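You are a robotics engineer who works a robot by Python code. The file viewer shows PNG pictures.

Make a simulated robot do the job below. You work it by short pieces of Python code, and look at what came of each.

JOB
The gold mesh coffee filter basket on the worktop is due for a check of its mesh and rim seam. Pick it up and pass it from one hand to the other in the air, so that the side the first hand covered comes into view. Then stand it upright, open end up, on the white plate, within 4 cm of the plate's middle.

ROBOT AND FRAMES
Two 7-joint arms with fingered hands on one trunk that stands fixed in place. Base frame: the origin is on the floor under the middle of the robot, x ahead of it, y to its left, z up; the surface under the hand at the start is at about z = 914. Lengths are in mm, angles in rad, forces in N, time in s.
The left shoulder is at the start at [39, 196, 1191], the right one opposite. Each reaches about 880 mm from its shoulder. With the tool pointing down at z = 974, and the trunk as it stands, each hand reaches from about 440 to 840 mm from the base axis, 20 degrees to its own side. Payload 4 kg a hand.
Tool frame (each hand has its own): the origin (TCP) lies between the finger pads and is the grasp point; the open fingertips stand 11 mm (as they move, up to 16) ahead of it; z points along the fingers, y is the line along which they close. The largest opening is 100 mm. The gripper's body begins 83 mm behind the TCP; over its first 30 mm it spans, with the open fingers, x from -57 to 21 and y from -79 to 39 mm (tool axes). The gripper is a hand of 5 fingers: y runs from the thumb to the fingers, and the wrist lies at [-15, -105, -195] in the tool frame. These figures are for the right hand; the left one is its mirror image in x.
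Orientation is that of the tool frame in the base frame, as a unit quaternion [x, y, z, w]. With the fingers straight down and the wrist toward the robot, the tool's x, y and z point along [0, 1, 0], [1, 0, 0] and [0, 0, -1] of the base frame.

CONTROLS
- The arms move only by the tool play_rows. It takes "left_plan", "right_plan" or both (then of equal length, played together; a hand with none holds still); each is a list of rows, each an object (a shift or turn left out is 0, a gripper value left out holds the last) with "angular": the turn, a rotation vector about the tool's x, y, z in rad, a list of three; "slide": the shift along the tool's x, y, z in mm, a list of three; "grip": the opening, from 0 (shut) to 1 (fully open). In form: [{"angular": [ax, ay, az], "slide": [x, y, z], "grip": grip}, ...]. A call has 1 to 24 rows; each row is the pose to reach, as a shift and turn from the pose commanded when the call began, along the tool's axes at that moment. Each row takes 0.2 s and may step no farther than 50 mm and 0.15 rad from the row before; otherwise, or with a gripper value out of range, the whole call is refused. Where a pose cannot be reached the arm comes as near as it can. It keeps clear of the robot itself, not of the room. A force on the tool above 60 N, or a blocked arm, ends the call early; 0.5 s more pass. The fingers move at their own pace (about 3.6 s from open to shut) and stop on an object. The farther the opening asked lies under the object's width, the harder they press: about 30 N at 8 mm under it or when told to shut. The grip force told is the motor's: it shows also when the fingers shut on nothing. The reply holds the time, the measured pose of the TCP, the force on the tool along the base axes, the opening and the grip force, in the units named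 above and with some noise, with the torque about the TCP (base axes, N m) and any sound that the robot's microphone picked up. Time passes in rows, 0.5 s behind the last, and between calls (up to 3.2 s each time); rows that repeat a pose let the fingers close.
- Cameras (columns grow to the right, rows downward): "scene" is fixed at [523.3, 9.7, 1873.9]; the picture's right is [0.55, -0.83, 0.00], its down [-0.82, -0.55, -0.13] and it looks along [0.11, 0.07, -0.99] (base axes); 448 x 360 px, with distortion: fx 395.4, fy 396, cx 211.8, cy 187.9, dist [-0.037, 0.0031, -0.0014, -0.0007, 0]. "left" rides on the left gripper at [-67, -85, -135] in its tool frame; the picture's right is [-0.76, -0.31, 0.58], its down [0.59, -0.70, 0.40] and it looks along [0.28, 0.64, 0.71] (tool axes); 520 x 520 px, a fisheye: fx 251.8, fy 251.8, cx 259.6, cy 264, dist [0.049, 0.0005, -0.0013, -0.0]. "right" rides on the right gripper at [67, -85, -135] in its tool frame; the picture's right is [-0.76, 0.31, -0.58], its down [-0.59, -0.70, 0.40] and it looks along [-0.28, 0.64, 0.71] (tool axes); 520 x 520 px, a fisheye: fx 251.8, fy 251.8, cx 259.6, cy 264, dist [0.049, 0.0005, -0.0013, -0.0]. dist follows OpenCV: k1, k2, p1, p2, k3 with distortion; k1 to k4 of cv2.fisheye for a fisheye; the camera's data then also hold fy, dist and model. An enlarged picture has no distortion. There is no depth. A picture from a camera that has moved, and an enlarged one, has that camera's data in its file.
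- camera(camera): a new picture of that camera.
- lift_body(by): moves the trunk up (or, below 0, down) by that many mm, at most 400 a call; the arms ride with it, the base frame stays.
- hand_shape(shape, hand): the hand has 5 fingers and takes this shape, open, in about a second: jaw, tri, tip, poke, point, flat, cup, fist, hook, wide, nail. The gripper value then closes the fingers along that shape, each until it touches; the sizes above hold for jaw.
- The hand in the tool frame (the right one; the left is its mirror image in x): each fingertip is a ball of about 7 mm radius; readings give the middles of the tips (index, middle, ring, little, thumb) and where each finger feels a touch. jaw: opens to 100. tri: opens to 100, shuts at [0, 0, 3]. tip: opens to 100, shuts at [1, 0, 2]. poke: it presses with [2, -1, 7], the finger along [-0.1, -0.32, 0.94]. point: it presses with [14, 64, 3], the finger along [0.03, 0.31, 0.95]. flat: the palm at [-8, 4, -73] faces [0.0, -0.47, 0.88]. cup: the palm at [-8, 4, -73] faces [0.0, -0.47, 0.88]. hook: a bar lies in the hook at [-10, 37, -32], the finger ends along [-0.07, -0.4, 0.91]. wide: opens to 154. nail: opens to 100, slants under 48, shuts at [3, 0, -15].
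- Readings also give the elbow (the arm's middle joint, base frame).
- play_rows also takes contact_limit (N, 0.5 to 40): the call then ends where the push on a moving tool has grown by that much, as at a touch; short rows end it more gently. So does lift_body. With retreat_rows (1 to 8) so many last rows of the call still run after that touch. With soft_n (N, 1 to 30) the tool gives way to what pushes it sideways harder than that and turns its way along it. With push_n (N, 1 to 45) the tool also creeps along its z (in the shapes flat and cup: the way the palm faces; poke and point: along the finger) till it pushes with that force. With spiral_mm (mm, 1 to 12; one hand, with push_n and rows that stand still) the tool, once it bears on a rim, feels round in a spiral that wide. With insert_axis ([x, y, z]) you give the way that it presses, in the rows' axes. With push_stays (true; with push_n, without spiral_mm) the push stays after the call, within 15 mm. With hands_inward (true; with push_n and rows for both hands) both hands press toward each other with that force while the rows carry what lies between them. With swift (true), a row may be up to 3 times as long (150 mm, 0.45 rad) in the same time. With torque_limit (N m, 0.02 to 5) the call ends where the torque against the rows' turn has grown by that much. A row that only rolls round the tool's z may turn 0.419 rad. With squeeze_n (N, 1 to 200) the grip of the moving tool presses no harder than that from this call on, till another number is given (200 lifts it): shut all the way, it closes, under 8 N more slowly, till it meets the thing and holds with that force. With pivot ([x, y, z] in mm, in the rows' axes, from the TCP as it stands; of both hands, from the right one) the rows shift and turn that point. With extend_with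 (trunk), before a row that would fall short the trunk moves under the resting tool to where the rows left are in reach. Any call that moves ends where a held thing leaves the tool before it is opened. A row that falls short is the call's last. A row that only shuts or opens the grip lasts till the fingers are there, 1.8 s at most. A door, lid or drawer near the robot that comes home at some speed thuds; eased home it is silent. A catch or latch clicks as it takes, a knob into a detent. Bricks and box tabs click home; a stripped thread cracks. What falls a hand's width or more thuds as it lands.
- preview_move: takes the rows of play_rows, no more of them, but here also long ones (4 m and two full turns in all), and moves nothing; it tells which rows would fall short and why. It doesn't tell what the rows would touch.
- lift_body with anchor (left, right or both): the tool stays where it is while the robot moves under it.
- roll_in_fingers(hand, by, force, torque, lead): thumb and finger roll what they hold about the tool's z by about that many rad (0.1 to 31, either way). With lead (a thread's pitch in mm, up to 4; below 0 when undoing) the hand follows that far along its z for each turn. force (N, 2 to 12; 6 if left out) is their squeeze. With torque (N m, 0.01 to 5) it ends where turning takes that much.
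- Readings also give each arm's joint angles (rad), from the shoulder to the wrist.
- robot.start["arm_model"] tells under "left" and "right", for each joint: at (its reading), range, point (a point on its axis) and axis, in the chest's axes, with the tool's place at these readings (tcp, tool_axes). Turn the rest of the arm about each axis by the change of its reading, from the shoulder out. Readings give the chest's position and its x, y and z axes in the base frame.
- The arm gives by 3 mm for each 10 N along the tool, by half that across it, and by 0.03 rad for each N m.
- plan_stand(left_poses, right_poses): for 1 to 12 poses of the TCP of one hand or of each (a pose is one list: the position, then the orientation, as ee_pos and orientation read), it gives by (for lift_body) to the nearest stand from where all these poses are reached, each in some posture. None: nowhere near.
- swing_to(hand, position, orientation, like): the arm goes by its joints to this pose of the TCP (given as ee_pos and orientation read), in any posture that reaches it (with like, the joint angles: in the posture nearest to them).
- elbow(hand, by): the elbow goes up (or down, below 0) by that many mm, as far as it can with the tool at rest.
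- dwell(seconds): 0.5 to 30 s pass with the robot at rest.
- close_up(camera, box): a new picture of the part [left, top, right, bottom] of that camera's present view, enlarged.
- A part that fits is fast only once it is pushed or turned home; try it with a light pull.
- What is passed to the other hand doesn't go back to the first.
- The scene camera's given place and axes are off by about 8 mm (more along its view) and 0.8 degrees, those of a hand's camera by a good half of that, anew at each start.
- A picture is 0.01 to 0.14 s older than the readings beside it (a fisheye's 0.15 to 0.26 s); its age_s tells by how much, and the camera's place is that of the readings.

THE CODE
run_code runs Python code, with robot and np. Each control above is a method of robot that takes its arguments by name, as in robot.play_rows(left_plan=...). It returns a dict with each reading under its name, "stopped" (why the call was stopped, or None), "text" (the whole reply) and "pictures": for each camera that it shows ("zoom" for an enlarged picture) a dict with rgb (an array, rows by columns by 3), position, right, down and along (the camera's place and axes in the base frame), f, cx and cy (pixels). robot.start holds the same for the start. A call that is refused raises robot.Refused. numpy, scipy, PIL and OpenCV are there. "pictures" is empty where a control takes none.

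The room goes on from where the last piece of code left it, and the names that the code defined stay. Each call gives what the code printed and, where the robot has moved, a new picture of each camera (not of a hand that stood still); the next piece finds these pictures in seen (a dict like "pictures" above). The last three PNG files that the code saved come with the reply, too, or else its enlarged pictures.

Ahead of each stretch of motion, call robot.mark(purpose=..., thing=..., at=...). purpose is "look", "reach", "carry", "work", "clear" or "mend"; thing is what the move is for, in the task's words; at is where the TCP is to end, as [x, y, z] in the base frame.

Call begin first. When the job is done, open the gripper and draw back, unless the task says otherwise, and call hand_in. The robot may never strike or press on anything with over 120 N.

Request:
begin()

```text
The code runs in /workdir/runs/start0.
t: 0.0
left_ee_pos: [536.6, 320.0, 1152.6]
left_orientation: [0.707, 0.707, 0.0, 0.0]
left_wrist_force: [0.3, 0.0, -0.3]
left_torque: [-0.03, 0.03, 0.0]
left_width: 99.7
left_grasp_force: 0.1
left_shape: jaw
left_fingertips: [[-6.5, 54.8, 0.2], [11.0, 56.8, 3.9], [28.1, 57.5, -0.1], [43.2, 52.3, -21.5], [0.1, -57.5, 2.5]]
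left_joint angles: [1.1, 0.756, -0.22, 1.859, 0.88, -1.998, 0.391]
left_elbow: [273.6, 429.5, 1089.9]
right_ee_pos: [597.8, -180.3, 1129.9]
right_orientation: [0.708, 0.706, -0.001, 0.0]
right_wrist_force: [0.0, 0.6, 0.2]
right_torque: [0.03, 0.03, -0.01]
right_width: 100.0
right_grasp_force: 0.1
right_shape: jaw
right_fingertips: [[6.9, 55.0, -0.1], [-10.6, 56.8, 4.7], [-28.1, 57.1, -0.2], [-43.0, 54.0, -21.0], [0.5, -57.9, 2.9]]
right_joint angles: [1.316, 0.606, -0.688, 1.742, 0.845, -1.831, 0.684]
right_elbow: [327.6, -374.1, 1121.9]
trunk travel left (down, up): [-389.0, 358.0]
chest position: [19.1, 1.6, 1192.0]
chest axes: [[0.998, -0.0002, -0.0638], [0.0002, 1.0, 0.0], [0.0638, 0.0, 0.998]]
at 0 s; pictures: scene, right, left
```

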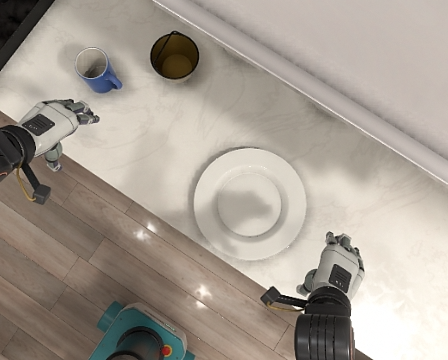

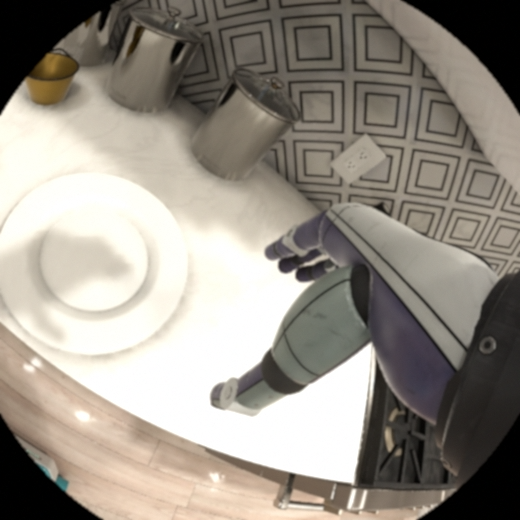

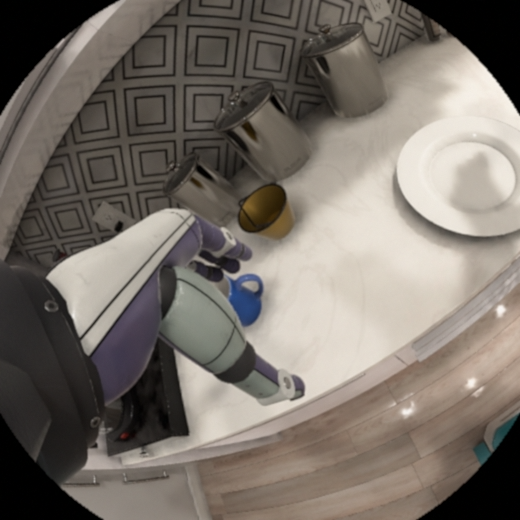

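```python
import json
from PIL import Image
S=robot.start
print(S.keys())
for k,p in S['pictures'].items():
    print(k,{a:(b if a!='rgb' else b.shape) for a,b in p.items()})
print(json.dumps(S['arm_model'],default=str))
z1=robot.close_up(camera='scene',box=[135,16,215,96])['pictures']['zoom']
z2=robot.close_up(camera='left',box=[222,167,312,257])['pictures']['zoom']
z3=robot.close_up(camera='right',box=[10,33,100,123])['pictures']['zoom']
for z in (z1,z2,z3): print({a:(b if a!='rgb' else b.shape) for a,b in z.items()})
```

```text
dict_keys(['stopped', 'text', 't', 'left_ee_pos', 'left_orientation', 'left_wrist_force', 'left_torque', 'left_width', 'left_grasp_force', 'left_shape', 'left_fingertips', 'left_joint angles', 'left_elbow', 'right_ee_pos', 'right_orientation', 'right_wrist_force', 'right_torque', 'right_width', 'right_grasp_force', 'right_shape', 'right_fingertips', 'right_joint angles', 'right_elbow', 'trunk travel left (down, up)', 'chest position', 'chest axes', 'pictures', 'arm_model'])
scene {'position': array([ 523.3,    9.7, 1873.9]), 'right': array([ 0.5545, -0.8322,  0.    ]), 'down': array([-0.8246, -0.5495, -0.1343]), 'along': array([ 0.1117,  0.0745, -0.9909]), 'f': 395.4, 'cx': 211.8, 'cy': 187.9, 'fy': 396.0, 'dist': array([-0.037 ,  0.0031, -0.0014, -0.0007,  0.    ]), 'model': 'radial', 'age_s': 0.038, 'rgb': (360, 448, 3)}
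right {'position': array([ 510.8, -113.9, 1263.5]), 'right': array([ 0.3074, -0.757 ,  0.5767]), 'down': array([-0.7028, -0.5891, -0.3988]), 'along': array([ 0.6415, -0.2827, -0.7131]), 'f': 251.8, 'cx': 259.6, 'cy': 264.0, 'fy': 251.8, 'dist': array([ 0.049 ,  0.0005, -0.0013, -0.    ]), 'model': 'fisheye', 'age_s': 0.229, 'rgb': (520, 520, 3)}
left {'position': array([ 449. ,  254.2, 1287.1]), 'right': array([-0.3081, -0.7562, -0.5773]), 'down': array([-0.7022,  0.5902, -0.3984]), 'along': array([ 0.6419,  0.2826, -0.7128]), 'f': 251.8, 'cx': 259.6, 'cy': 264.0, 'fy': 251.8, 'dist': array([ 0.049 ,  0.0005, -0.0013, -0.    ]), 'model': 'fisheye', 'age_s': 0.24, 'rgb': (520, 520, 3)}
{"left": {"at": [1.09921, 0.75538, -0.21904, 1.85843, 0.88034, -1.9984, 0.39043], "range": [[-1.15192, 2.96706], [-0.40143, 2.56563], [-2.56563, 2.56563], [0.03491, 2.51327], [-2.86234, 2.86234], [-2.00713, 2.00713], [-3.00197, 3.00197]], "point": [[19.5, 125.2, 0.3], [19.5, 196.1, 0.3], [86.2, 266.7, -33.7], [259.6, 426.6, -88.7], [320.8, 410.2, -3.9], [400.1, 335.6, 181.9], [435.9, 335.6, 140.2]], "axis": [[0.0, -1.0, 0.0], [0.4539, 0.0, 0.891], [-0.6486, -0.6856, 0.3304], [0.4977, -0.7105, -0.4974], [-0.3681, 0.3463, -0.8629], [-0.2885, -0.9248, -0.248], [-0.6516, -0.0001, 0.7585]], "slides": [false, false, false, false, false, false, false], "tcp": [517.5, 320.6, -5.9], "tool_axes": [[-0.0002, 1.0, 0.0], [0.998, 0.0002, 0.0639], [0.0639, 0.0, -0.998]]}, "right": {"at": [1.31528, 0.60511, -0.68696, 1.74184, 0.84491, -1.83068, 0.68365], "range": [[-1.15192, 2.96706], [-0.40143, 2.56563], [-2.56563, 2.56563], [0.03491, 2.51327], [-2.86234, 2.86234], [-2.00713, 2.00713], [-3.00197, 3.00197]], "point": [[19.5, -125.3, 0.3], [19.5, -196.2, 0.3], [101.4, -254.8, -21.1], [309.1, -375.6, -51.0],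 [376.4, -328.0, 15.4], [462.8, -196.4, 162.5], [498.6, -196.4, 120.8]], "axis": [[0.0, -1.0, 0.0], [-0.2524, 0.0, -0.9676], [0.7958, -0.5688, -0.2076], [-0.2655, -0.6359, 0.7247], [0.4008, 0.6108, 0.6828], [0.4795, -0.775, 0.4117], [0.6514, 0.0, -0.7587]], "slides": [false, false, false, false, false, false, false], "tcp": [580.2, -181.5, -25.4], "tool_axes": [[-0.0004, 1.0, -0.0003], [0.998, 0.0004, 0.0636], [0.0636, -0.0003, -0.998]]}}
{'position': array([ 523.3,    9.7, 1873.9]), 'right': array([ 0.5545, -0.8322,  0.    ]), 'down': array([-0.8246, -0.5495, -0.1343]), 'along': array([ 0.1117,  0.0745, -0.9909]), 'f': 1754.4, 'cx': 387.9, 'cy': 766.0, 'age_s': 0.038, 'rgb': (358, 448, 3)}
{'position': array([ 449. ,  254.2, 1287.1]), 'right': array([-0.3081, -0.7562, -0.5773]), 'down': array([-0.7022,  0.5902, -0.3984]), 'along': array([ 0.6419,  0.2826, -0.7128]), 'f': 1369.5, 'cx': 216.3, 'cy': 558.2, 'age_s': 0.24, 'rgb': (520, 520, 3)}
{'position': array([ 510.8, -113.9, 1263.5]), 'right': array([ 0.3074, -0.757 ,  0.5767]), 'down': array([-0.7028, -0.5891, -0.3988]), 'along': array([ 0.6415, -0.2827, -0.7131]), 'f': 362.0, 'cx': 776.2, 'cy': 776.2, 'age_s': 0.229, 'rgb': (520, 520, 3)}
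at 0 s; pictures: 002_zoom.png, 003_zoom.png, 004_zoom.png
```

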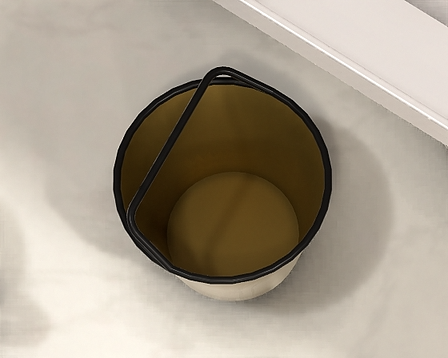

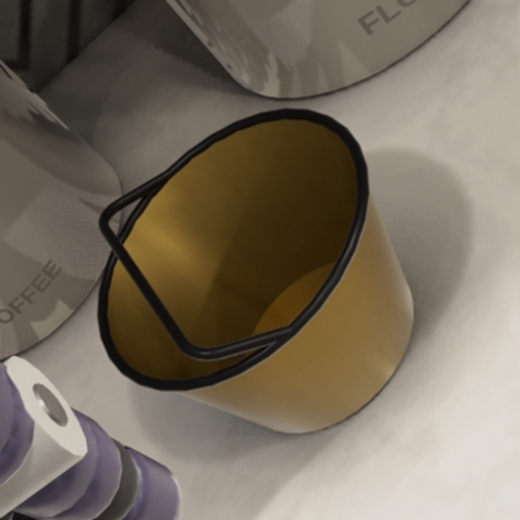

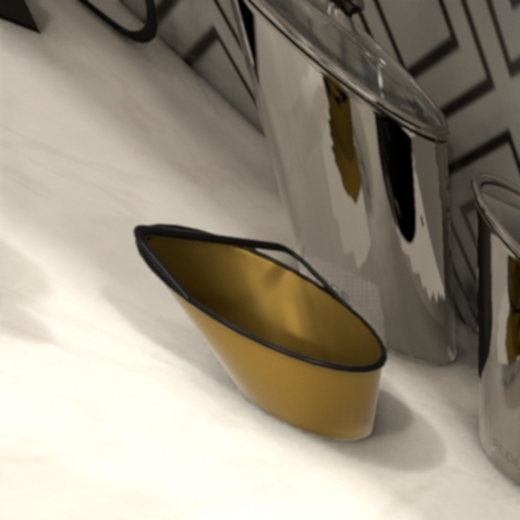

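```python
import cv2
from scipy.spatial.transform import Rotation as Rot
from scipy.optimize import least_squares
np.set_printoptions(precision=3,suppress=True,linewidth=160)
def camR(p): return np.stack([p['right'],p['down'],p['along']],1).astype(float)
def camK(p): return np.array([[p['f'],0,p['cx']],[0,p.get('fy',p['f']),p['cy']],[0,0,1.]])
def proj(p,X):
    X=np.atleast_2d(np.array(X,float)); c=(X-p['position'])@camR(p)
    m=p.get('model')
    if m=='fisheye':
        r=np.hypot(c[:,0],c[:,1]); th=np.arctan2(r,c[:,2]); k=p['dist']
        td=th*(1+k[0]*th**2+k[1]*th**4+k[2]*th**6+k[3]*th**8)
        return np.stack([p['f']*td*c[:,0]/r+p['cx'],p['fy']*td*c[:,1]/r+p['cy']],1)
    d=np.array(p['dist'],float) if m=='radial' else np.zeros(5)
    return cv2.projectPoints(c,np.zeros(3),np.zeros(3),camK(p),d)[0][:,0]
def ray(p,uv):
    uv=np.array(uv,float).reshape(-1,1,2); m=p.get('model')
    if m=='fisheye': n=cv2.fisheye.undistortPoints(uv,camK(p),np.array(p['dist'],float))[:,0]
    else: n=cv2.undistortPoints(uv,camK(p),np.array(p['dist'],float) if m=='radial' else np.zeros(5))[:,0]
    d=np.c_[n,np.ones(len(n))]@camR(p).T
    return d/np.linalg.norm(d,axis=1)[:,None]
def onz(p,uv,z):
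    d=ray(p,uv); return p['position']+d*((z-p['position'][2])/d[:,2])[:,None]
def tri(*obs):
    A=np.zeros((3,3));b=np.zeros(3)
    for p,uv in obs:
        d=ray(p,uv)[0]; M=np.eye(3)-np.outer(d,d); A+=M; b+=M@p['position']
    X=np.linalg.solve(A,b)
    return X,[float(np.linalg.norm(np.cross(X-p['position'],ray(p,uv)[0]))) for p,uv in obs]
def circ(c,r,n=360):
    t=np.linspace(0,2*np.pi,n); return np.c_[c[0]+r*np.cos(t),c[1]+r*np.sin(t),np.full(n,c[2])]
def fitc(P):
    f=least_squares(lambda q:np.hypot(P[:,0]-q[0],P[:,1]-q[1])-q[2],[P[:,0].mean(),P[:,1].mean(),50]); return f.x,np.abs(f.fun).max()
def save(img,name,s=1):
    im=Image.fromarray(img); im.resize((int(im.width*s),int(im.height*s)),Image.BICUBIC).save(name)
save(z1['rgb'],'a.png',2.5); save(z2['rgb'],'b.png',2); save(z3['rgb'],'c.png',2)
```

```text
at 0 s; pictures: a.png, b.png, c.png
```

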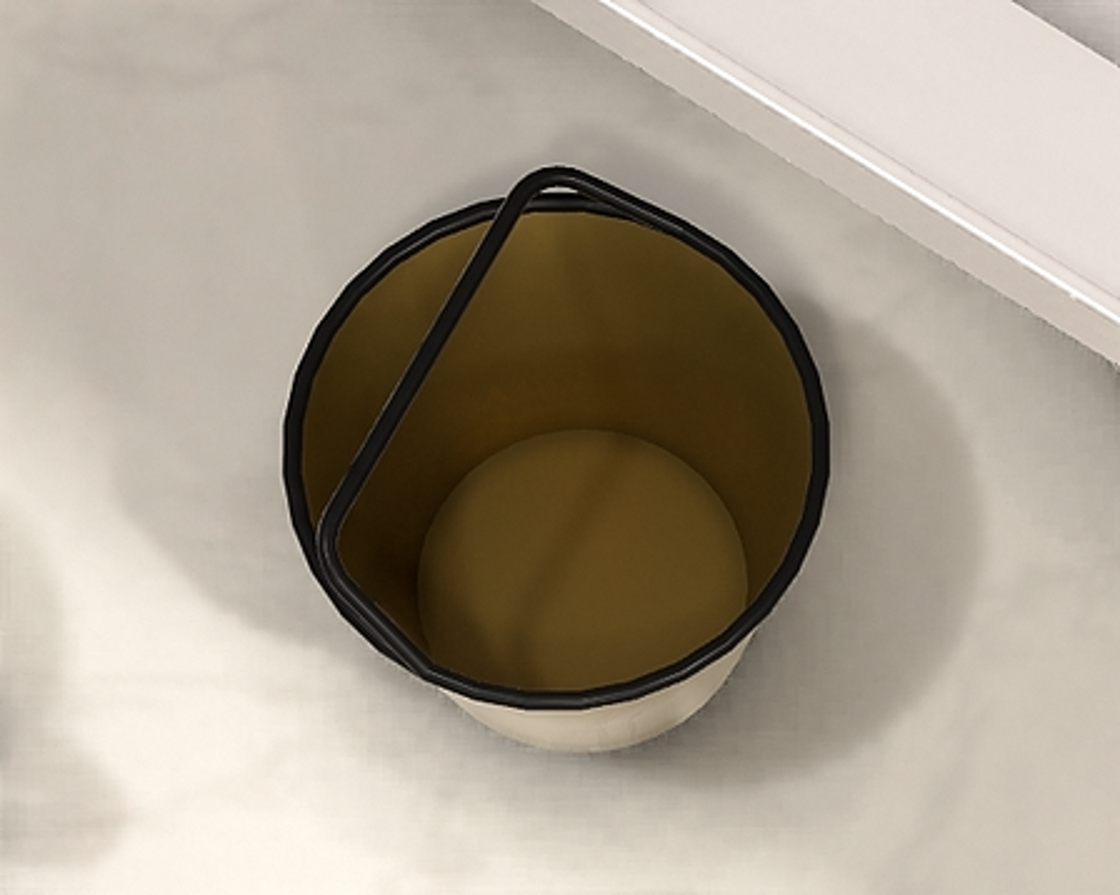

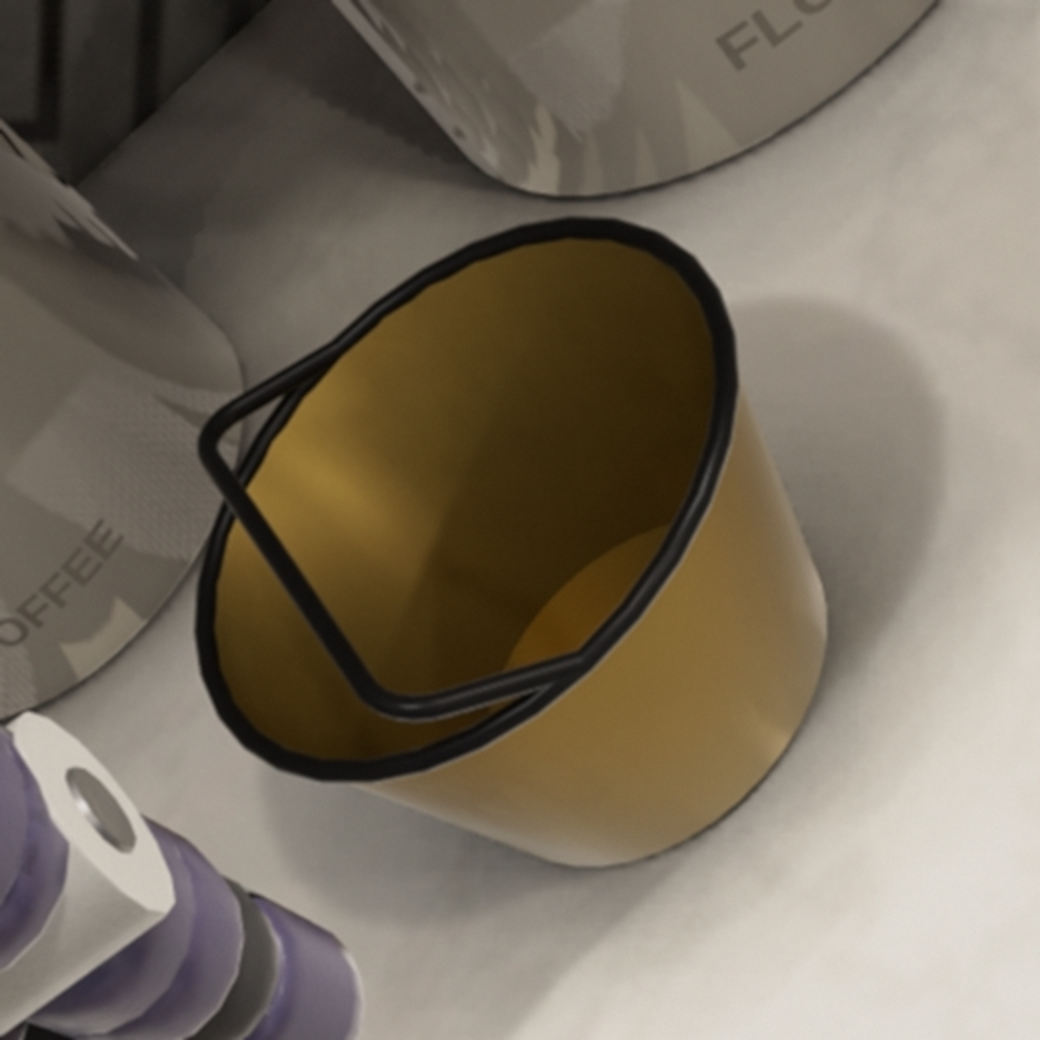

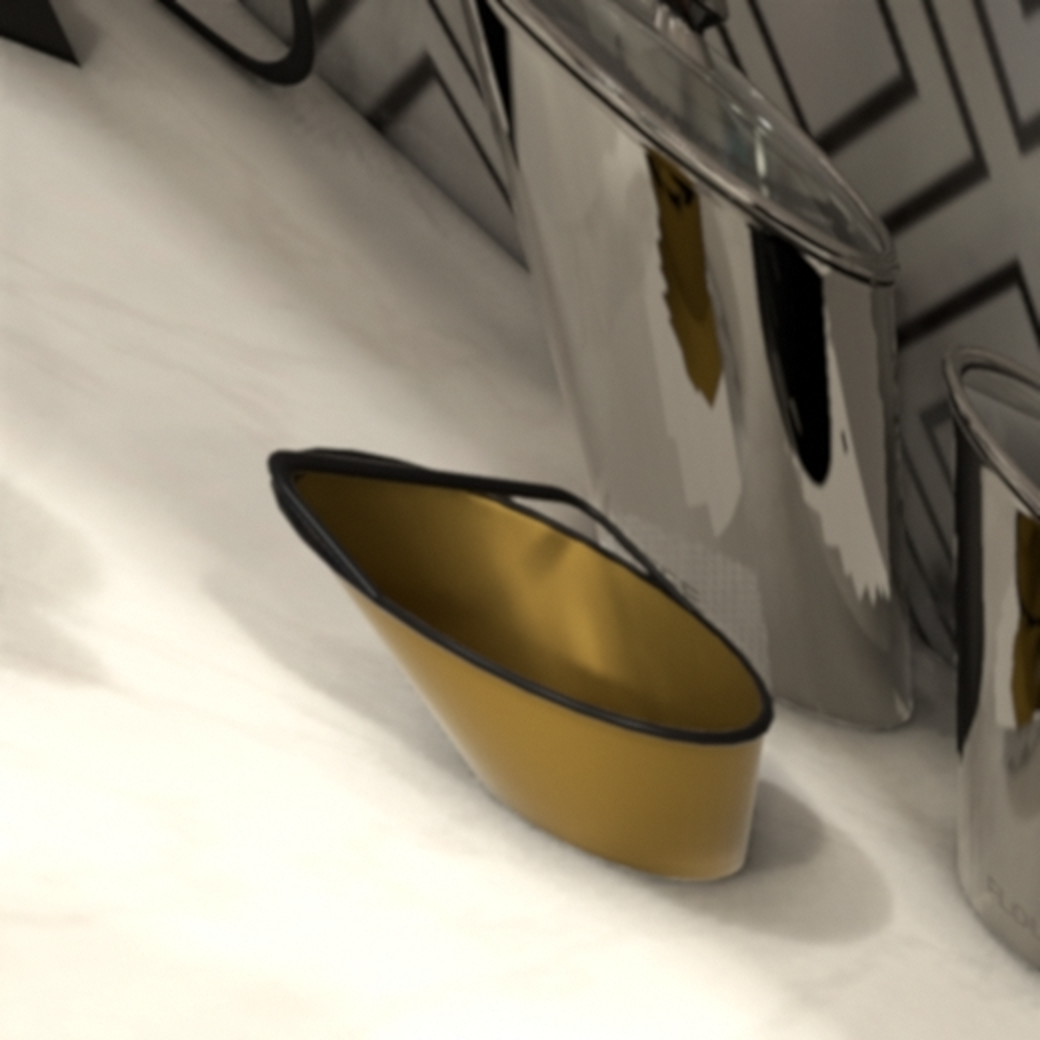

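```python
rim1=np.array([(292,450),(315,355),(385,265),(470,215),(570,202),(690,240),(770,310),(815,400),(820,470),(795,560),(735,635),(650,685),(540,702),(460,685),(320,555)])/2.5
rim2=np.array([(205,620),(225,520),(285,410),(380,310),(480,248),(580,227),(660,243),(715,305),(728,390),(705,490),(640,595),(540,698),(440,752),(340,772),(260,745),(218,690)])/2
rim3=np.array([(400,618),(500,672),(600,712),(700,737),(750,732),(768,710),(745,668),(680,602),(600,550),(500,502),(400,473),(310,462)])/2
foot1=np.array([(500,735),(540,748),(590,753),(640,744),(690,715)])/2.5
foot2=np.array([(560,864),(600,868),(650,858),(700,835),(760,785),(805,715),(826,640),(824,600)])/2
foot3=np.array([(500,800),(560,836),(620,864),(690,881),(730,876)])/2
for z in (980,990,1000,1010):
    print(z,[fitc(onz(p,r,z)) for p,r in ((z1,rim1),(z2,rim2),(z3,rim3))])
for z in (905,914,920):
    print(z,[fitc(onz(p,r,z)) for p,r in ((z1,foot1),(z2,foot2),(z3,foot3))])
print('bail far',tri((z1,np.array((545,178))/2.5),(z2,np.array((208,438))/2),(z3,np.array((570,495))/2)))
print('bail near',tri((z1,np.array((326,545))/2.5),(z2,np.array((395,705))/2),(z3,np.array((278,462))/2)))
zp=robot.close_up(camera='scene',box=[180,135,320,275])['pictures']['zoom']
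zm=robot.close_up(camera='scene',box=[50,25,140,115])['pictures']['zoom']
zl=robot.close_up(camera='left',box=[150,130,350,330])['pictures']['zoom']
save(zp['rgb'],'a.png',2); save(zm['rgb'],'b.png',2); save(zl['rgb'],'c.png',2)
```

```text
980 [(array([839.631, 327.514,  56.741]), np.float64(0.9582727874753587)), (array([841.452, 324.299,  56.806]), np.float64(0.4608267295334727)), (array([837.009, 324.455,  56.369]), np.float64(2.2067373300666944))]
990 [(array([836.093, 323.959,  56.106]), np.float64(0.9475526535241627)), (array([828.673, 322.017,  54.956]), np.float64(0.44582097479043625)), (array([825.503, 308.993,  54.381]), np.float64(2.1288982713596454))]
1000 [(array([832.554, 320.403,  55.471]), np.float64(0.9368325194698883)), (array([815.893, 319.734,  53.107]), np.float64(0.43081521990174565)), (array([813.996, 293.531,  52.392]), np.float64(2.051059211589454))]
1010 [(array([829.015, 316.848,  54.837]), np.float64(0.926112385734136)), (array([803.114, 317.452,  51.257]), np.float64(0.4158094651916642)), (array([802.49 , 278.068,  50.404]), np.float64(1.9732201514849592))]
905 [(array([841.072, 329.846,  39.634]), np.float64(0.21173415986783084)), (array([847.262, 326.09 ,  39.672]), np.float64(0.28099123362308376)), (array([845.084, 333.053,  42.151]), np.float64(1.2017139381308724))]
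914 [(array([838.12 , 326.872,  39.265]), np.float64(0.2097673856975888)), (array([837.881, 324.397,  38.738]), np.float64(0.27437275388660254)), (array([836.692, 321.832,  41.093]), np.float64(1.1715453883050415))]
920 [(array([836.153, 324.89 ,  39.02 ]), np.float64(0.20845620316212177)), (array([831.627, 323.268,  38.115]), np.float64(0.26996043404771797)), (array([831.097, 314.352,  40.388]), np.float64(1.1514330219563078))]
bail far (array([881.56 , 358.   , 995.302]), [2.0003552498271087, 1.7049934376974423, 2.554888632888817])
bail near (array([788.965, 348.741, 994.918]), [2.087797582406134, 2.042762744514628, 1.5305762055576901])
at 0 s; pictures: a.png, b.png, c.png
```

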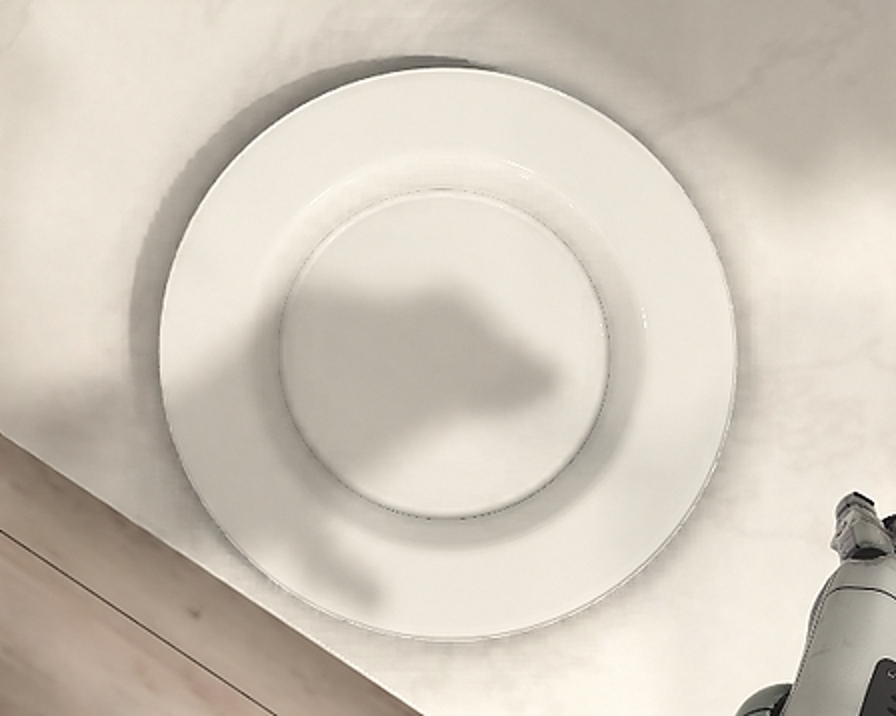

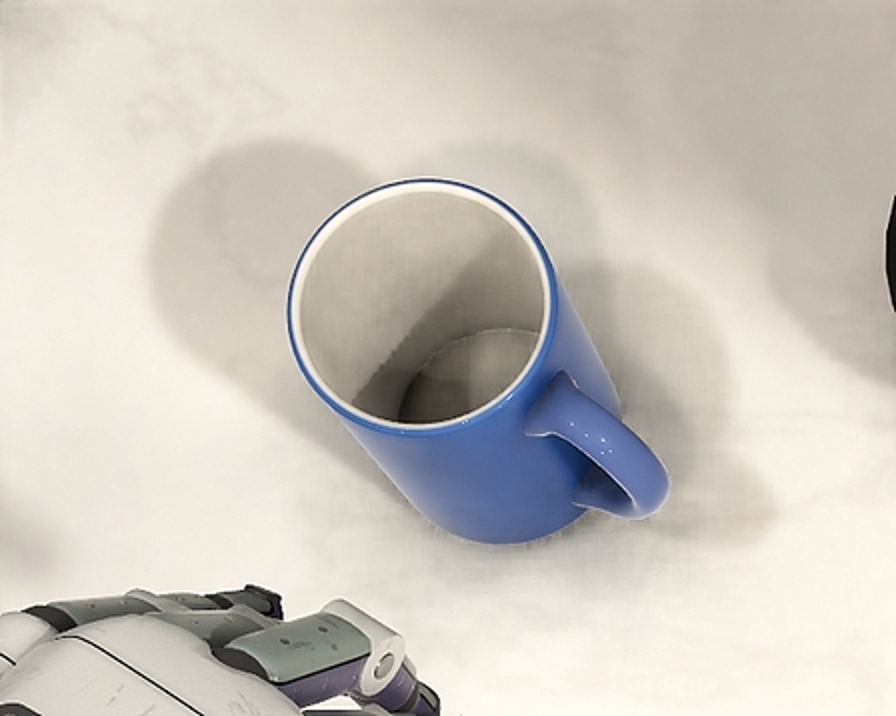

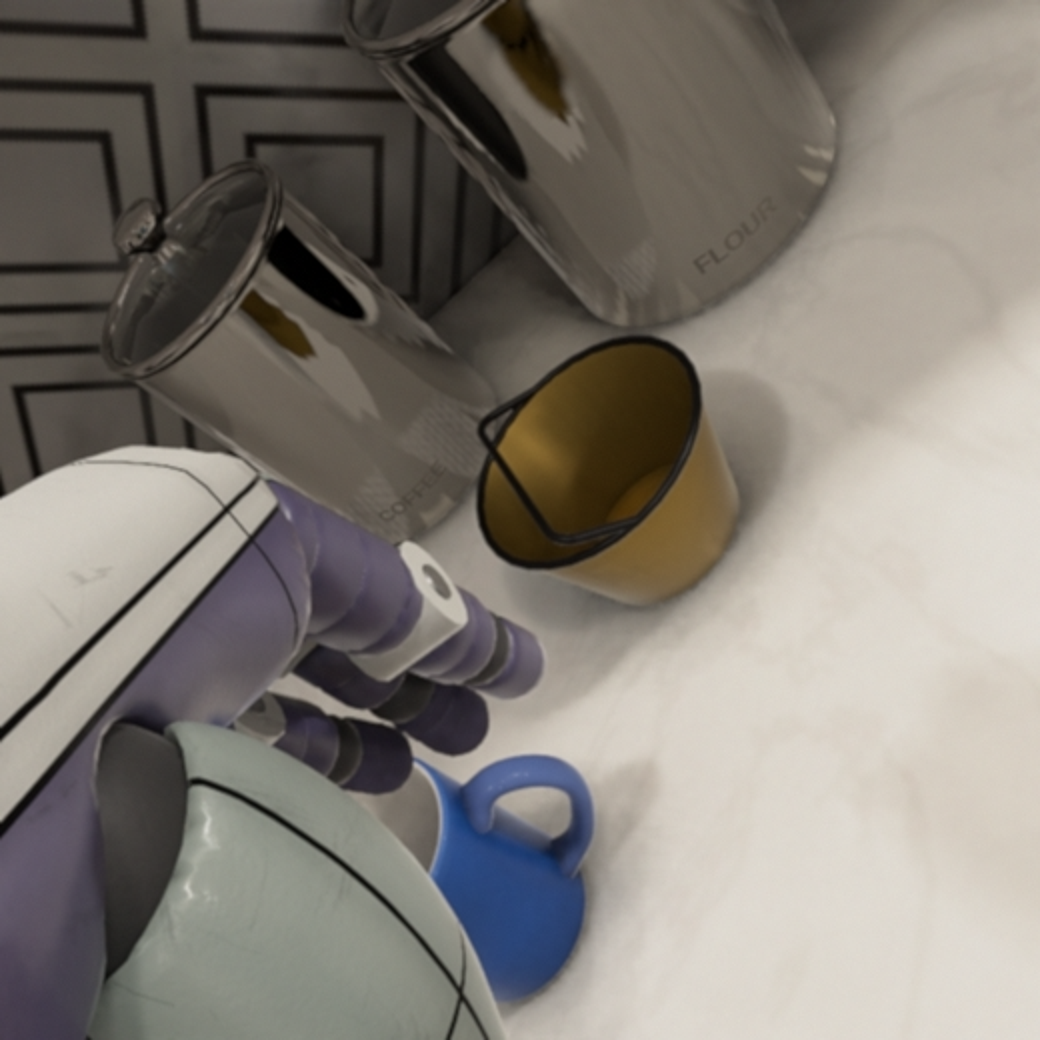

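```python
PL=S['pictures']['left'];PR=S['pictures']['right'];PS=S['pictures']['scene']
plo=np.array([(160,350),(190,225),(280,118),(445,68),(600,110),(700,215),(737,350),(700,495),(600,598),(450,642),(300,598),(195,490)])/2
pli=np.array([(279,350),(325,240),(445,188),(560,235),(609,350),(565,468),(445,519),(328,470)])/2
ploL=[(397,170),(410,138),(440,120),(480,117),(515,127),(405,197),(430,222),(470,236),(510,233)]
ploR=[(85,172),(140,187),(178,225),(188,270),(170,318),(130,347),(85,355),(35,338),(20,198)]
for z in (914,925,935,945):
    print(z,fitc(onz(zp,plo,z)),fitc(onz(PL,ploL,z)),fitc(onz(PR,ploR,z)))
pliL=[(433,172),(445,148),(475,142),(505,155),(516,180),(505,203),(478,210),(447,197)]
pliR=[(40,260),(55,222),(92,208),(130,222),(148,260),(133,297),(95,312),(55,297)]
for z in (914,920,925):
    print(z,fitc(onz(zp,pli,z)),fitc(onz(PL,pliL,z)),fitc(onz(PR,pliR,z)))
mr=np.array([(287,310),(325,220),(425,178),(515,210),(557,300),(520,395),(420,437),(330,400)])/2
mf=np.array([(430,518),(465,540),(505,545),(550,535),(585,510),(618,415)])/2
print('mug foot',fitc(onz(zm,mf,914)))
for z in (1000,1010,1020): print('mug rim',z,fitc(onz(zm,mr,z)))
print('mug handle',tri((zm,np.array((660,495))/2),(zl,np.array((570,775))/2)))
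print('flour',fitc(onz(zl,np.array([(590,312),(630,328),(690,318),(760,275),(810,215),(835,150)])/2,914)))
print('coffee',fitc(onz(z2,np.array([(0,722),(100,675),(190,570),(240,450),(243,380)])/2,914)))
print('wall',onz(zl,np.array([(430,320),(515,235)])/2,914))
print('front edge',onz(PS,[(0,112),(100,178),(200,245),(260,285)],914))
print('flour knob',tri((PL,(233,98)),(PR,(174,12))))
print('3rd knob',tri((PL,(324,30)),(PR,(276,83))))
# cabinet edge
for z in (1350,1370,1400,1420,1450):
    print(z,onz(PS,[(152,0),(300,95),(447,185)],z)[:,:2].ravel(), onz(PL,[(180,2),(100,85),(40,180),(8,255)],z)[:,:2].ravel())
save(PL['rgb'],'a.png',2);save(PR['rgb'],'b.png',2);save(PS['rgb'],'c.png',2.5)
```

```text
914 (array([652.197, -17.317, 137.648]), np.float64(0.7620935328093594)) (array([662.074, -31.651, 141.994]), np.float64(2.5888806713904273)) (array([653.623, -13.374, 145.909]), np.float64(2.0841689832395787))
925 (array([650.72 , -17.007, 136.071]), np.float64(0.7533603087657923)) (array([655.792, -23.224, 137.808]), np.float64(2.5125534373041205)) (array([649.128, -16.538, 141.316]), np.float64(2.018572821518376))
935 (array([649.378, -16.726, 134.637]), np.float64(0.7454209922069879)) (array([650.081, -15.562, 134.002]), np.float64(2.4431650302505545)) (array([645.041, -19.414, 137.142]), np.float64(1.9589399368845761))
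945 (array([648.035, -16.444, 133.203]), np.float64(0.7374816936552122)) (array([644.37 ,  -7.901, 130.196]), np.float64(2.3737766161020915)) (array([640.955, -22.291, 132.967]), np.float64(1.899307064133751))
914 (array([649.795, -16.82 ,  79.056]), np.float64(0.6584434958252672)) (array([649.895, -21.132,  76.315]), np.float64(2.770067855161386)) (array([646.826, -19.656,  80.347]), np.float64(1.7957275749900248))
920 (array([649.004, -16.655,  78.562]), np.float64(0.6543278086243305)) (array([646.665, -16.705,  75.087]), np.float64(2.725521058045018)) (array([644.491, -21.274,  78.967]), np.float64(1.7648996225261584))
925 (array([648.345, -16.517,  78.15 ]), np.float64(0.6508980361084298)) (array([643.972, -13.015,  74.065]), np.float64(2.6883987431354086)) (array([642.545, -22.622,  77.818]), np.float64(1.739209648090366))
mug foot (array([707.862, 469.949,  36.587]), np.float64(0.37797202429945287))
mug rim 1000 (array([710.541, 473.048,  40.214]), np.float64(0.9051183838785661))
mug rim 1010 (array([708.399, 467.746,  39.754]), np.float64(0.8947611534900517))
mug rim 1020 (array([706.256, 462.444,  39.294]), np.float64(0.8844039230613205))
mug handle (array([707.22 , 391.448, 973.301]), [0.35502868503077395, 0.3550286850308342])
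flour (array([1018.935,  217.386,   79.228]), np.float64(1.0994579581095678))
coffee (array([1020.004,  429.359,   59.168]), np.float64(0.9353309389370423))
wall [[1131.391  385.517  914.   ]
 [1134.989  309.726  914.   ]]
front edge [[ 494.435  637.439  914.   ]
 [ 499.121  324.687  914.   ]
 [ 500.57    28.711  914.   ]
 [ 501.318 -142.774  914.   ]]
flour knob (array([1030.469,  219.435, 1124.335]), [1.0949677275123233, 1.094967727512263])
3rd knob (array([1034.766,  -48.034, 1123.442]), [2.2979511190401993, 2.2979511190403126])
1350 [ 761.441  271.836  758.068   19.22   762.515 -214.64 ] [1023.616  165.313 1025.57   386.251 1027.223  651.063 1001.409  911.243]
1370 [ 752.35   261.828  749.105   18.857  753.383 -206.076] [1206.323  137.05  1208.899  428.239 1211.077  777.252 1177.055 1120.159]
1400 [ 738.713  246.818  735.662   18.311  739.685 -193.23 ] [1480.385   94.655 1483.893  491.22  1486.859  966.535 1440.525 1433.534]
1420 [ 729.622  236.811  726.699   17.948  730.553 -184.666] [1663.092   66.392 1667.222  533.208 1670.714 1092.723 1616.172 1642.451]
1450 [ 715.986  221.8    713.256   17.403  716.855 -171.819] [1937.154   23.998 1942.216  596.189 1946.495 1282.006 1879.641 1955.826]
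at 0 s; pictures: a.png, b.png, c.png
```

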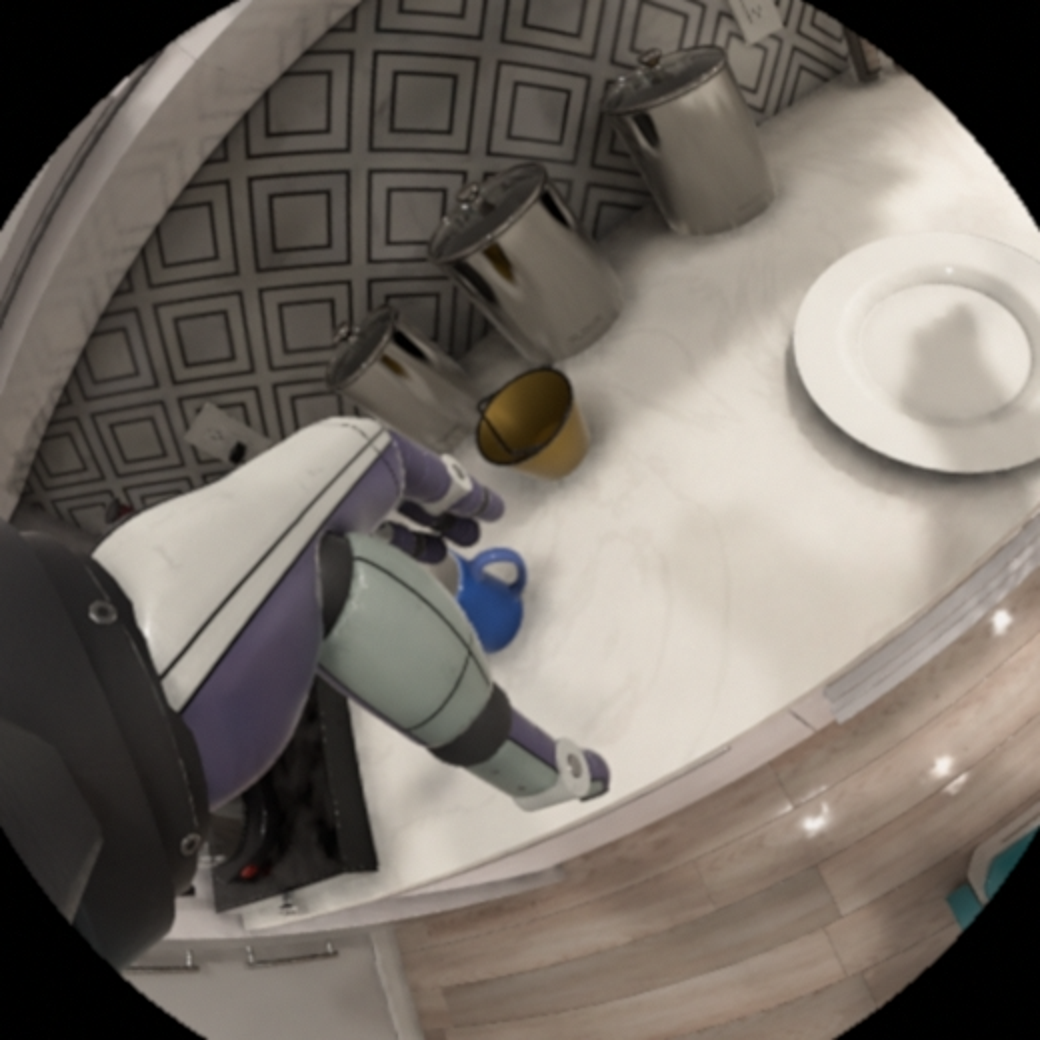

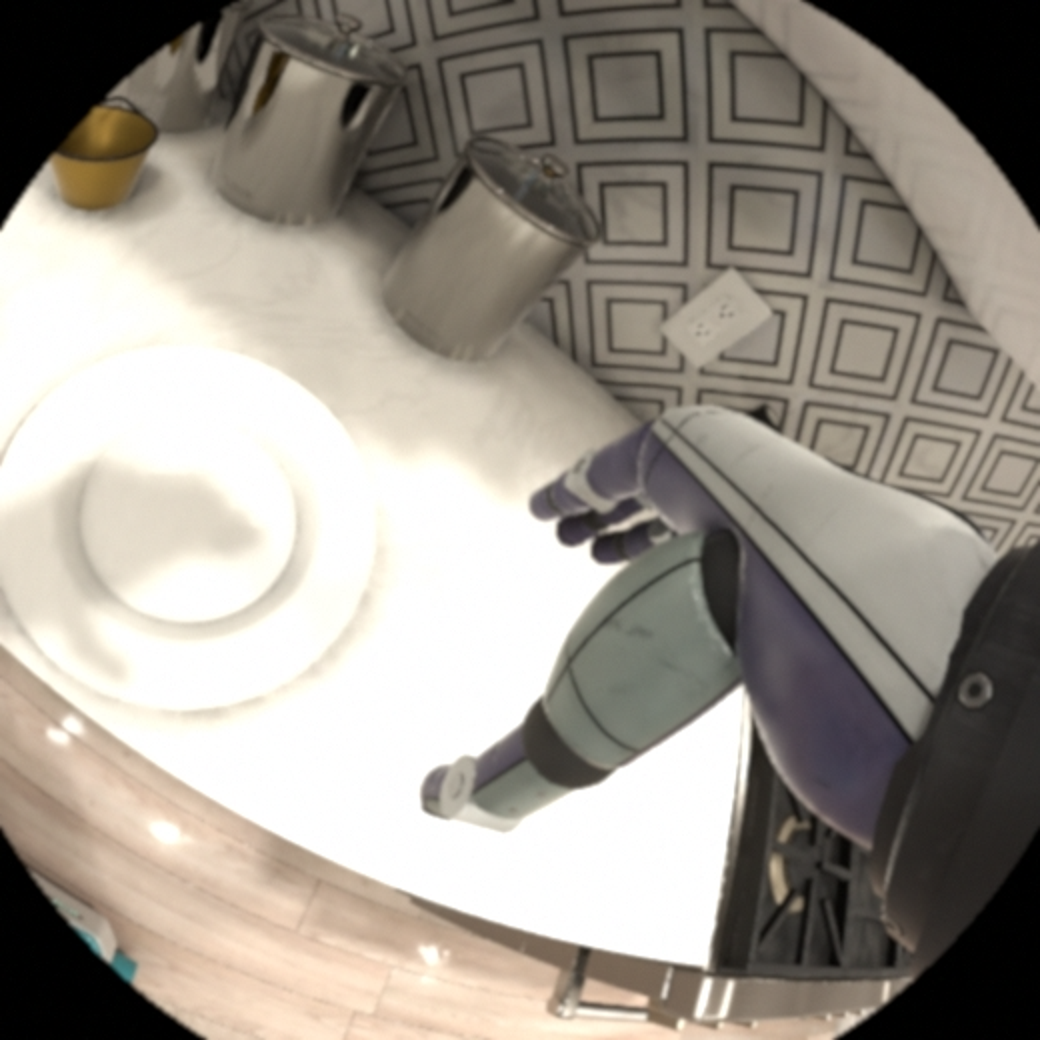

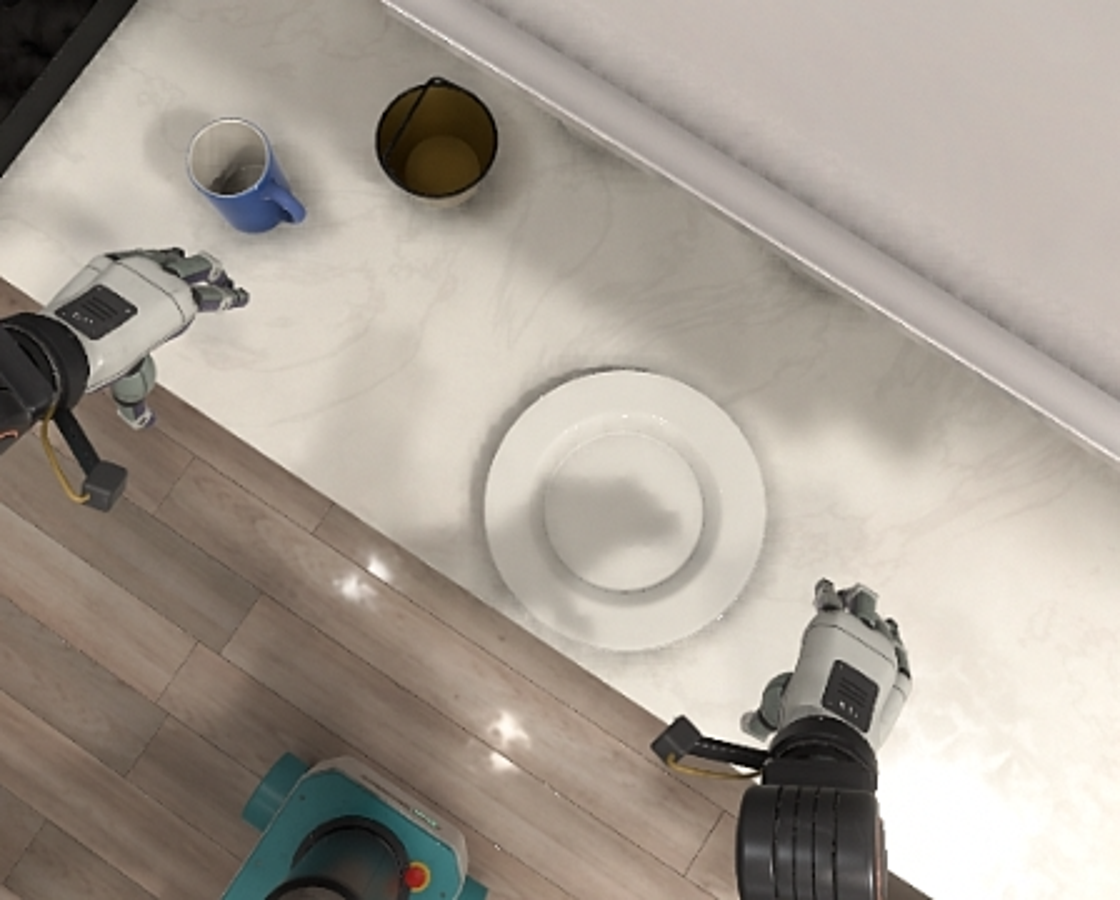

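```python
from scipy.spatial.transform import Slerp
B0=np.array([838.5,325.0]); PLATE=np.array([649.,-17.5])
def u(a): a=np.radians(a); return np.array([np.cos(a),np.sin(a),0])
def Rtool(yaw,tilt,roll=0):
    h=u(yaw); t=np.radians(tilt); Z=np.array([0,0,1.])
    y=h*np.cos(t)+Z*np.sin(t); z=h*np.sin(t)-Z*np.cos(t)
    return Rot.from_matrix(np.stack([np.cross(y,z),y,z],1))*Rot.from_rotvec([0,np.radians(roll),0])
def pose(r,h): return np.array(r[h+'_ee_pos'],float),Rot.from_quat(r[h+'_orientation'])
def row(P0,R0,P,R,g=None):
    d={'slide':[float(v) for v in R0.inv().apply(P-P0)],'angular':[float(v) for v in (R0.inv()*R).as_rotvec()]}
    if g is not None: d['grip']=float(g)
    return d
def pinch(c,zrim,ang,tilt=15,depth=14,r=52.5):
    return np.array([c[0],c[1],zrim-depth])+r*u(ang),Rtool(ang+180,tilt)
L0=pose(S,'left');R0=pose(S,'right')
for ang in (200,210,220,230):
    P,R=pinch(B0,982,ang)
    print(ang,P,robot.preview_move(left_plan=[row(*L0,P+[0,0,60],R,.4),row(*L0,P,R,.4)])['text'])
for c,z,al,ar in (((650,30),1080,110,250),((650,30),1080,115,245),((650,30),1080,120,240),((650,30),1080,100,260)):
    Pl,Rl=pinch(c,z,al);Pr,Rr=pinch(c,z,ar)
    print(c,z,al,ar,robot.preview_move(left_plan=[row(*L0,Pl,Rl,0)]*2,right_plan=[row(*R0,Pr+Rr.apply([0,0,-60]),Rr,.35),row(*R0,Pr,Rr,.35)])['text'])
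za=robot.close_up(camera='scene',box=[10,85,115,190])['pictures']['zoom']
zb=robot.close_up(camera='scene',box=[285,220,385,320])['pictures']['zoom']
save(za['rgb'],'a.png',2);save(zb['rgb'],'b.png',2)
```

```text
200 [789.166 307.044 968.   ] every row is in reach
left fingertips at the last pose, as now bent (base frame): [[840.0, 320.0, 983.0], [837.0, 337.0, 980.0], [831.0, 353.0, 984.0], [817.0, 364.0, 1003.0], [736.0, 289.0, 951.0]]
210 [793.034 298.75  968.   ] every row is in reach
left fingertips at the last pose, as now bent (base frame): [[841.0, 321.0, 983.0], [835.0, 337.0, 980.0], [827.0, 352.0, 984.0], [810.0, 360.0, 1003.0], [744.0, 272.0, 951.0]]
220 [798.283 291.254 968.   ] every row is in reach
left fingertips at the last pose, as now bent (base frame): [[842.0, 322.0, 983.0], [833.0, 336.0, 980.0], [822.0, 349.0, 984.0], [805.0, 354.0, 1003.0], [755.0, 256.0, 951.0]]
230 [804.754 284.783 968.   ] every row is in reach
left fingertips at the last pose, as now bent (base frame): [[843.0, 322.0, 983.0], [831.0, 336.0, 980.0], [818.0, 346.0, 984.0], [800.0, 348.0, 1003.0], [768.0, 243.0, 951.0]]
(650, 30) 1080 110 250 every row is in reach
left fingertips at the last pose, as now bent (base frame): [[644.0, 28.0, 1081.0], [661.0, 31.0, 1078.0], [677.0, 37.0, 1082.0], [687.0, 52.0, 1101.0], [612.0, 132.0, 1049.0]]
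right fingertips at the last pose, as now bent (base frame): [[643.0, 32.0, 1080.0], [660.0, 29.0, 1077.0], [676.0, 22.0, 1081.0], [687.0, 8.0, 1100.0], [612.0, -72.0, 1048.0]]
(650, 30) 1080 115 245 every row is in reach
left fingertips at the last pose, as now bent (base frame): [[644.0, 28.0, 1081.0], [661.0, 32.0, 1078.0], [676.0, 39.0, 1082.0], [685.0, 55.0, 1101.0], [604.0, 128.0, 1049.0]]
right fingertips at the last pose, as now bent (base frame): [[643.0, 32.0, 1080.0], [660.0, 28.0, 1077.0], [675.0, 20.0, 1081.0], [685.0, 5.0, 1100.0], [603.0, -69.0, 1048.0]]
(650, 30) 1080 120 240 every row is in reach
left fingertips at the last pose, as now bent (base frame): [[644.0, 27.0, 1081.0], [660.0, 33.0, 1078.0], [675.0, 42.0, 1082.0], [683.0, 58.0, 1101.0], [595.0, 124.0, 1049.0]]
right fingertips at the last pose, as now bent (base frame): [[644.0, 33.0, 1080.0], [660.0, 27.0, 1077.0], [674.0, 17.0, 1081.0], [682.0, 2.0, 1100.0], [595.0, -64.0, 1048.0]]
(650, 30) 1080 100 260 every row is in reach
left fingertips at the last pose, as now bent (base frame): [[643.0, 29.0, 1081.0], [661.0, 29.0, 1078.0], [677.0, 32.0, 1082.0], [690.0, 45.0, 1101.0], [630.0, 137.0, 1049.0]]
right fingertips at the last pose, as now bent (base frame): [[643.0, 31.0, 1080.0], [660.0, 31.0, 1077.0], [676.0, 27.0, 1081.0], [690.0, 15.0, 1100.0], [630.0, -77.0, 1048.0]]
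at 0 s; pictures: scene, a.png, b.png
```

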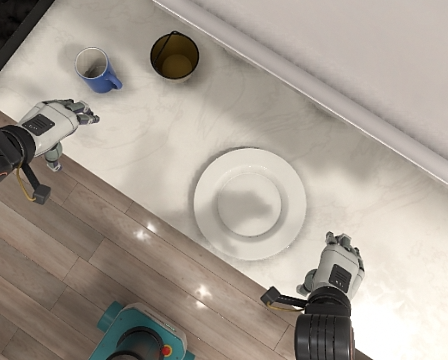

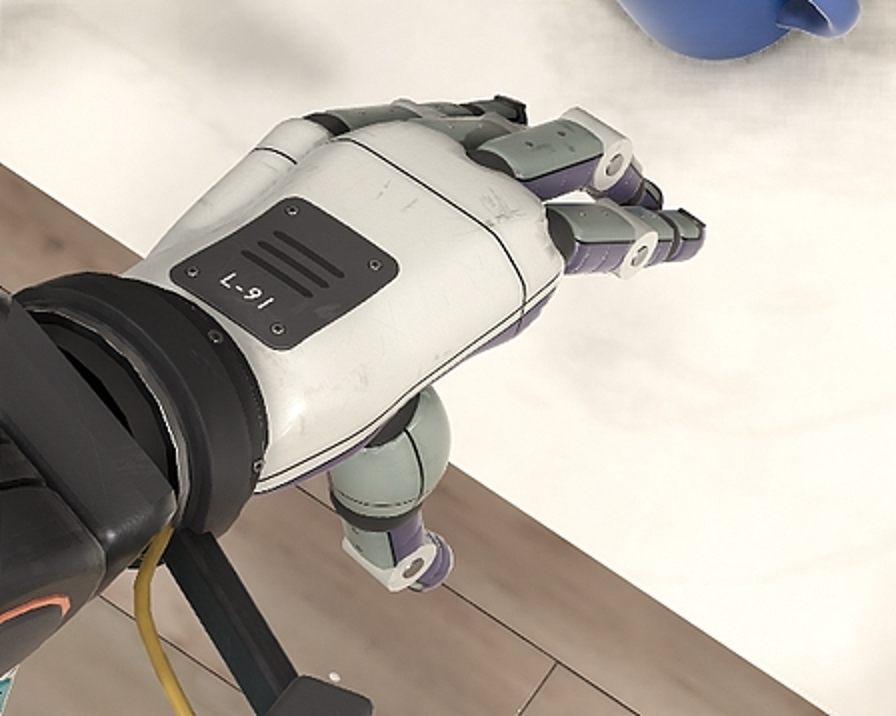

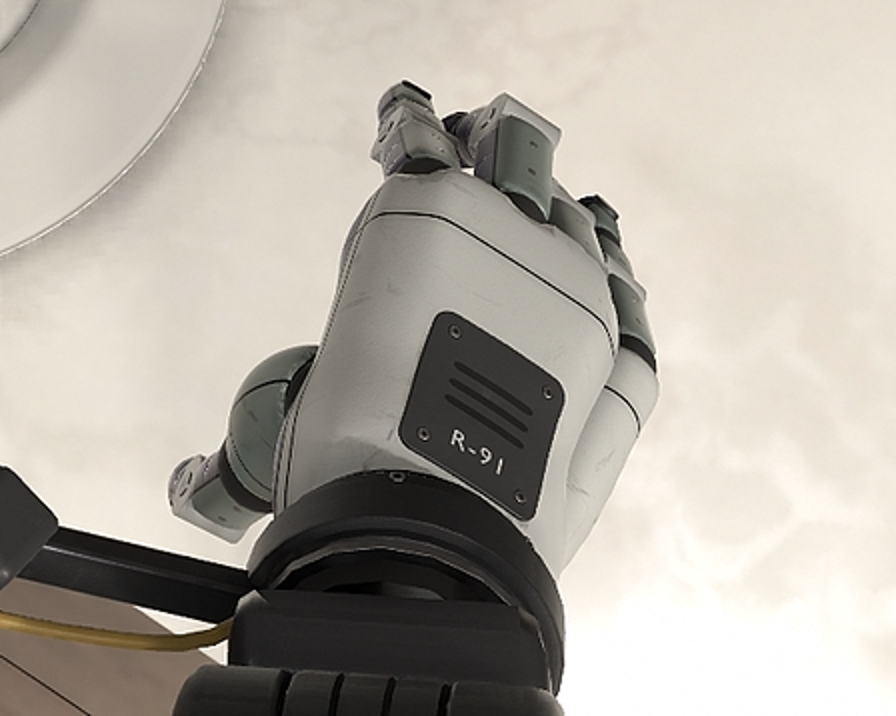

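```python
Pg,Rg=pinch(B0,982,210)
robot.mark(purpose='reach',thing='gold mesh coffee filter basket',at=[float(v) for v in Pg])
r=robot.hand_shape(shape='tri',hand='left');print(r['text'])
za=robot.close_up(camera='scene',box=[10,85,115,190])['pictures']['zoom']
zb=robot.close_up(camera='left',box=[110,190,330,410])['pictures']['zoom']
save(za['rgb'],'a.png',2);save(zb['rgb'],'b.png',2)
```

```text
t: 0.9
left_ee_pos: [536.6, 320.1, 1152.6]
left_orientation: [0.707, 0.707, 0.0, 0.0]
left_wrist_force: [0.2, -0.2, -0.7]
left_torque: [0.01, 0.0, -0.03]
left_width: 99.7
left_grasp_force: 0.0
left_shape: tri
left_fingertips: [[-8.4, 55.1, 0.5], [9.3, 57.0, 3.7], [24.4, -16.2, -34.6], [34.6, -14.4, -42.1], [0.1, -57.5, 2.5]]
left_joint angles: [1.1, 0.756, -0.218, 1.859, 0.88, -1.998, 0.391]
left_elbow: [273.6, 429.5, 1089.9]
right_ee_pos: [597.8, -180.3, 1129.9]
right_orientation: [0.708, 0.706, -0.001, 0.0]
right_wrist_force: [-0.4, -0.6, 0.1]
right_torque: [0.01, 0.0, -0.02]
right_width: 100.0
right_grasp_force: 0.0
right_shape: jaw
right_fingertips: [[6.9, 55.0, -0.1], [-10.6, 56.8, 4.7], [-28.1, 57.1, -0.2], [-43.0, 54.0, -21.0], [0.5, -57.9, 2.9]]
right_joint angles: [1.316, 0.606, -0.688, 1.742, 0.845, -1.831, 0.684]
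right_elbow: [327.6, -374.1, 1121.9]
trunk travel left (down, up): [-389.0, 358.0]
chest position: [19.0, 1.5, 1192.0]
chest axes: [[0.998, -0.0002, -0.0638], [0.0002, 1.0, 0.0], [0.0638, 0.0, 0.998]]
at 1 s; pictures: scene, a.png, b.png
```

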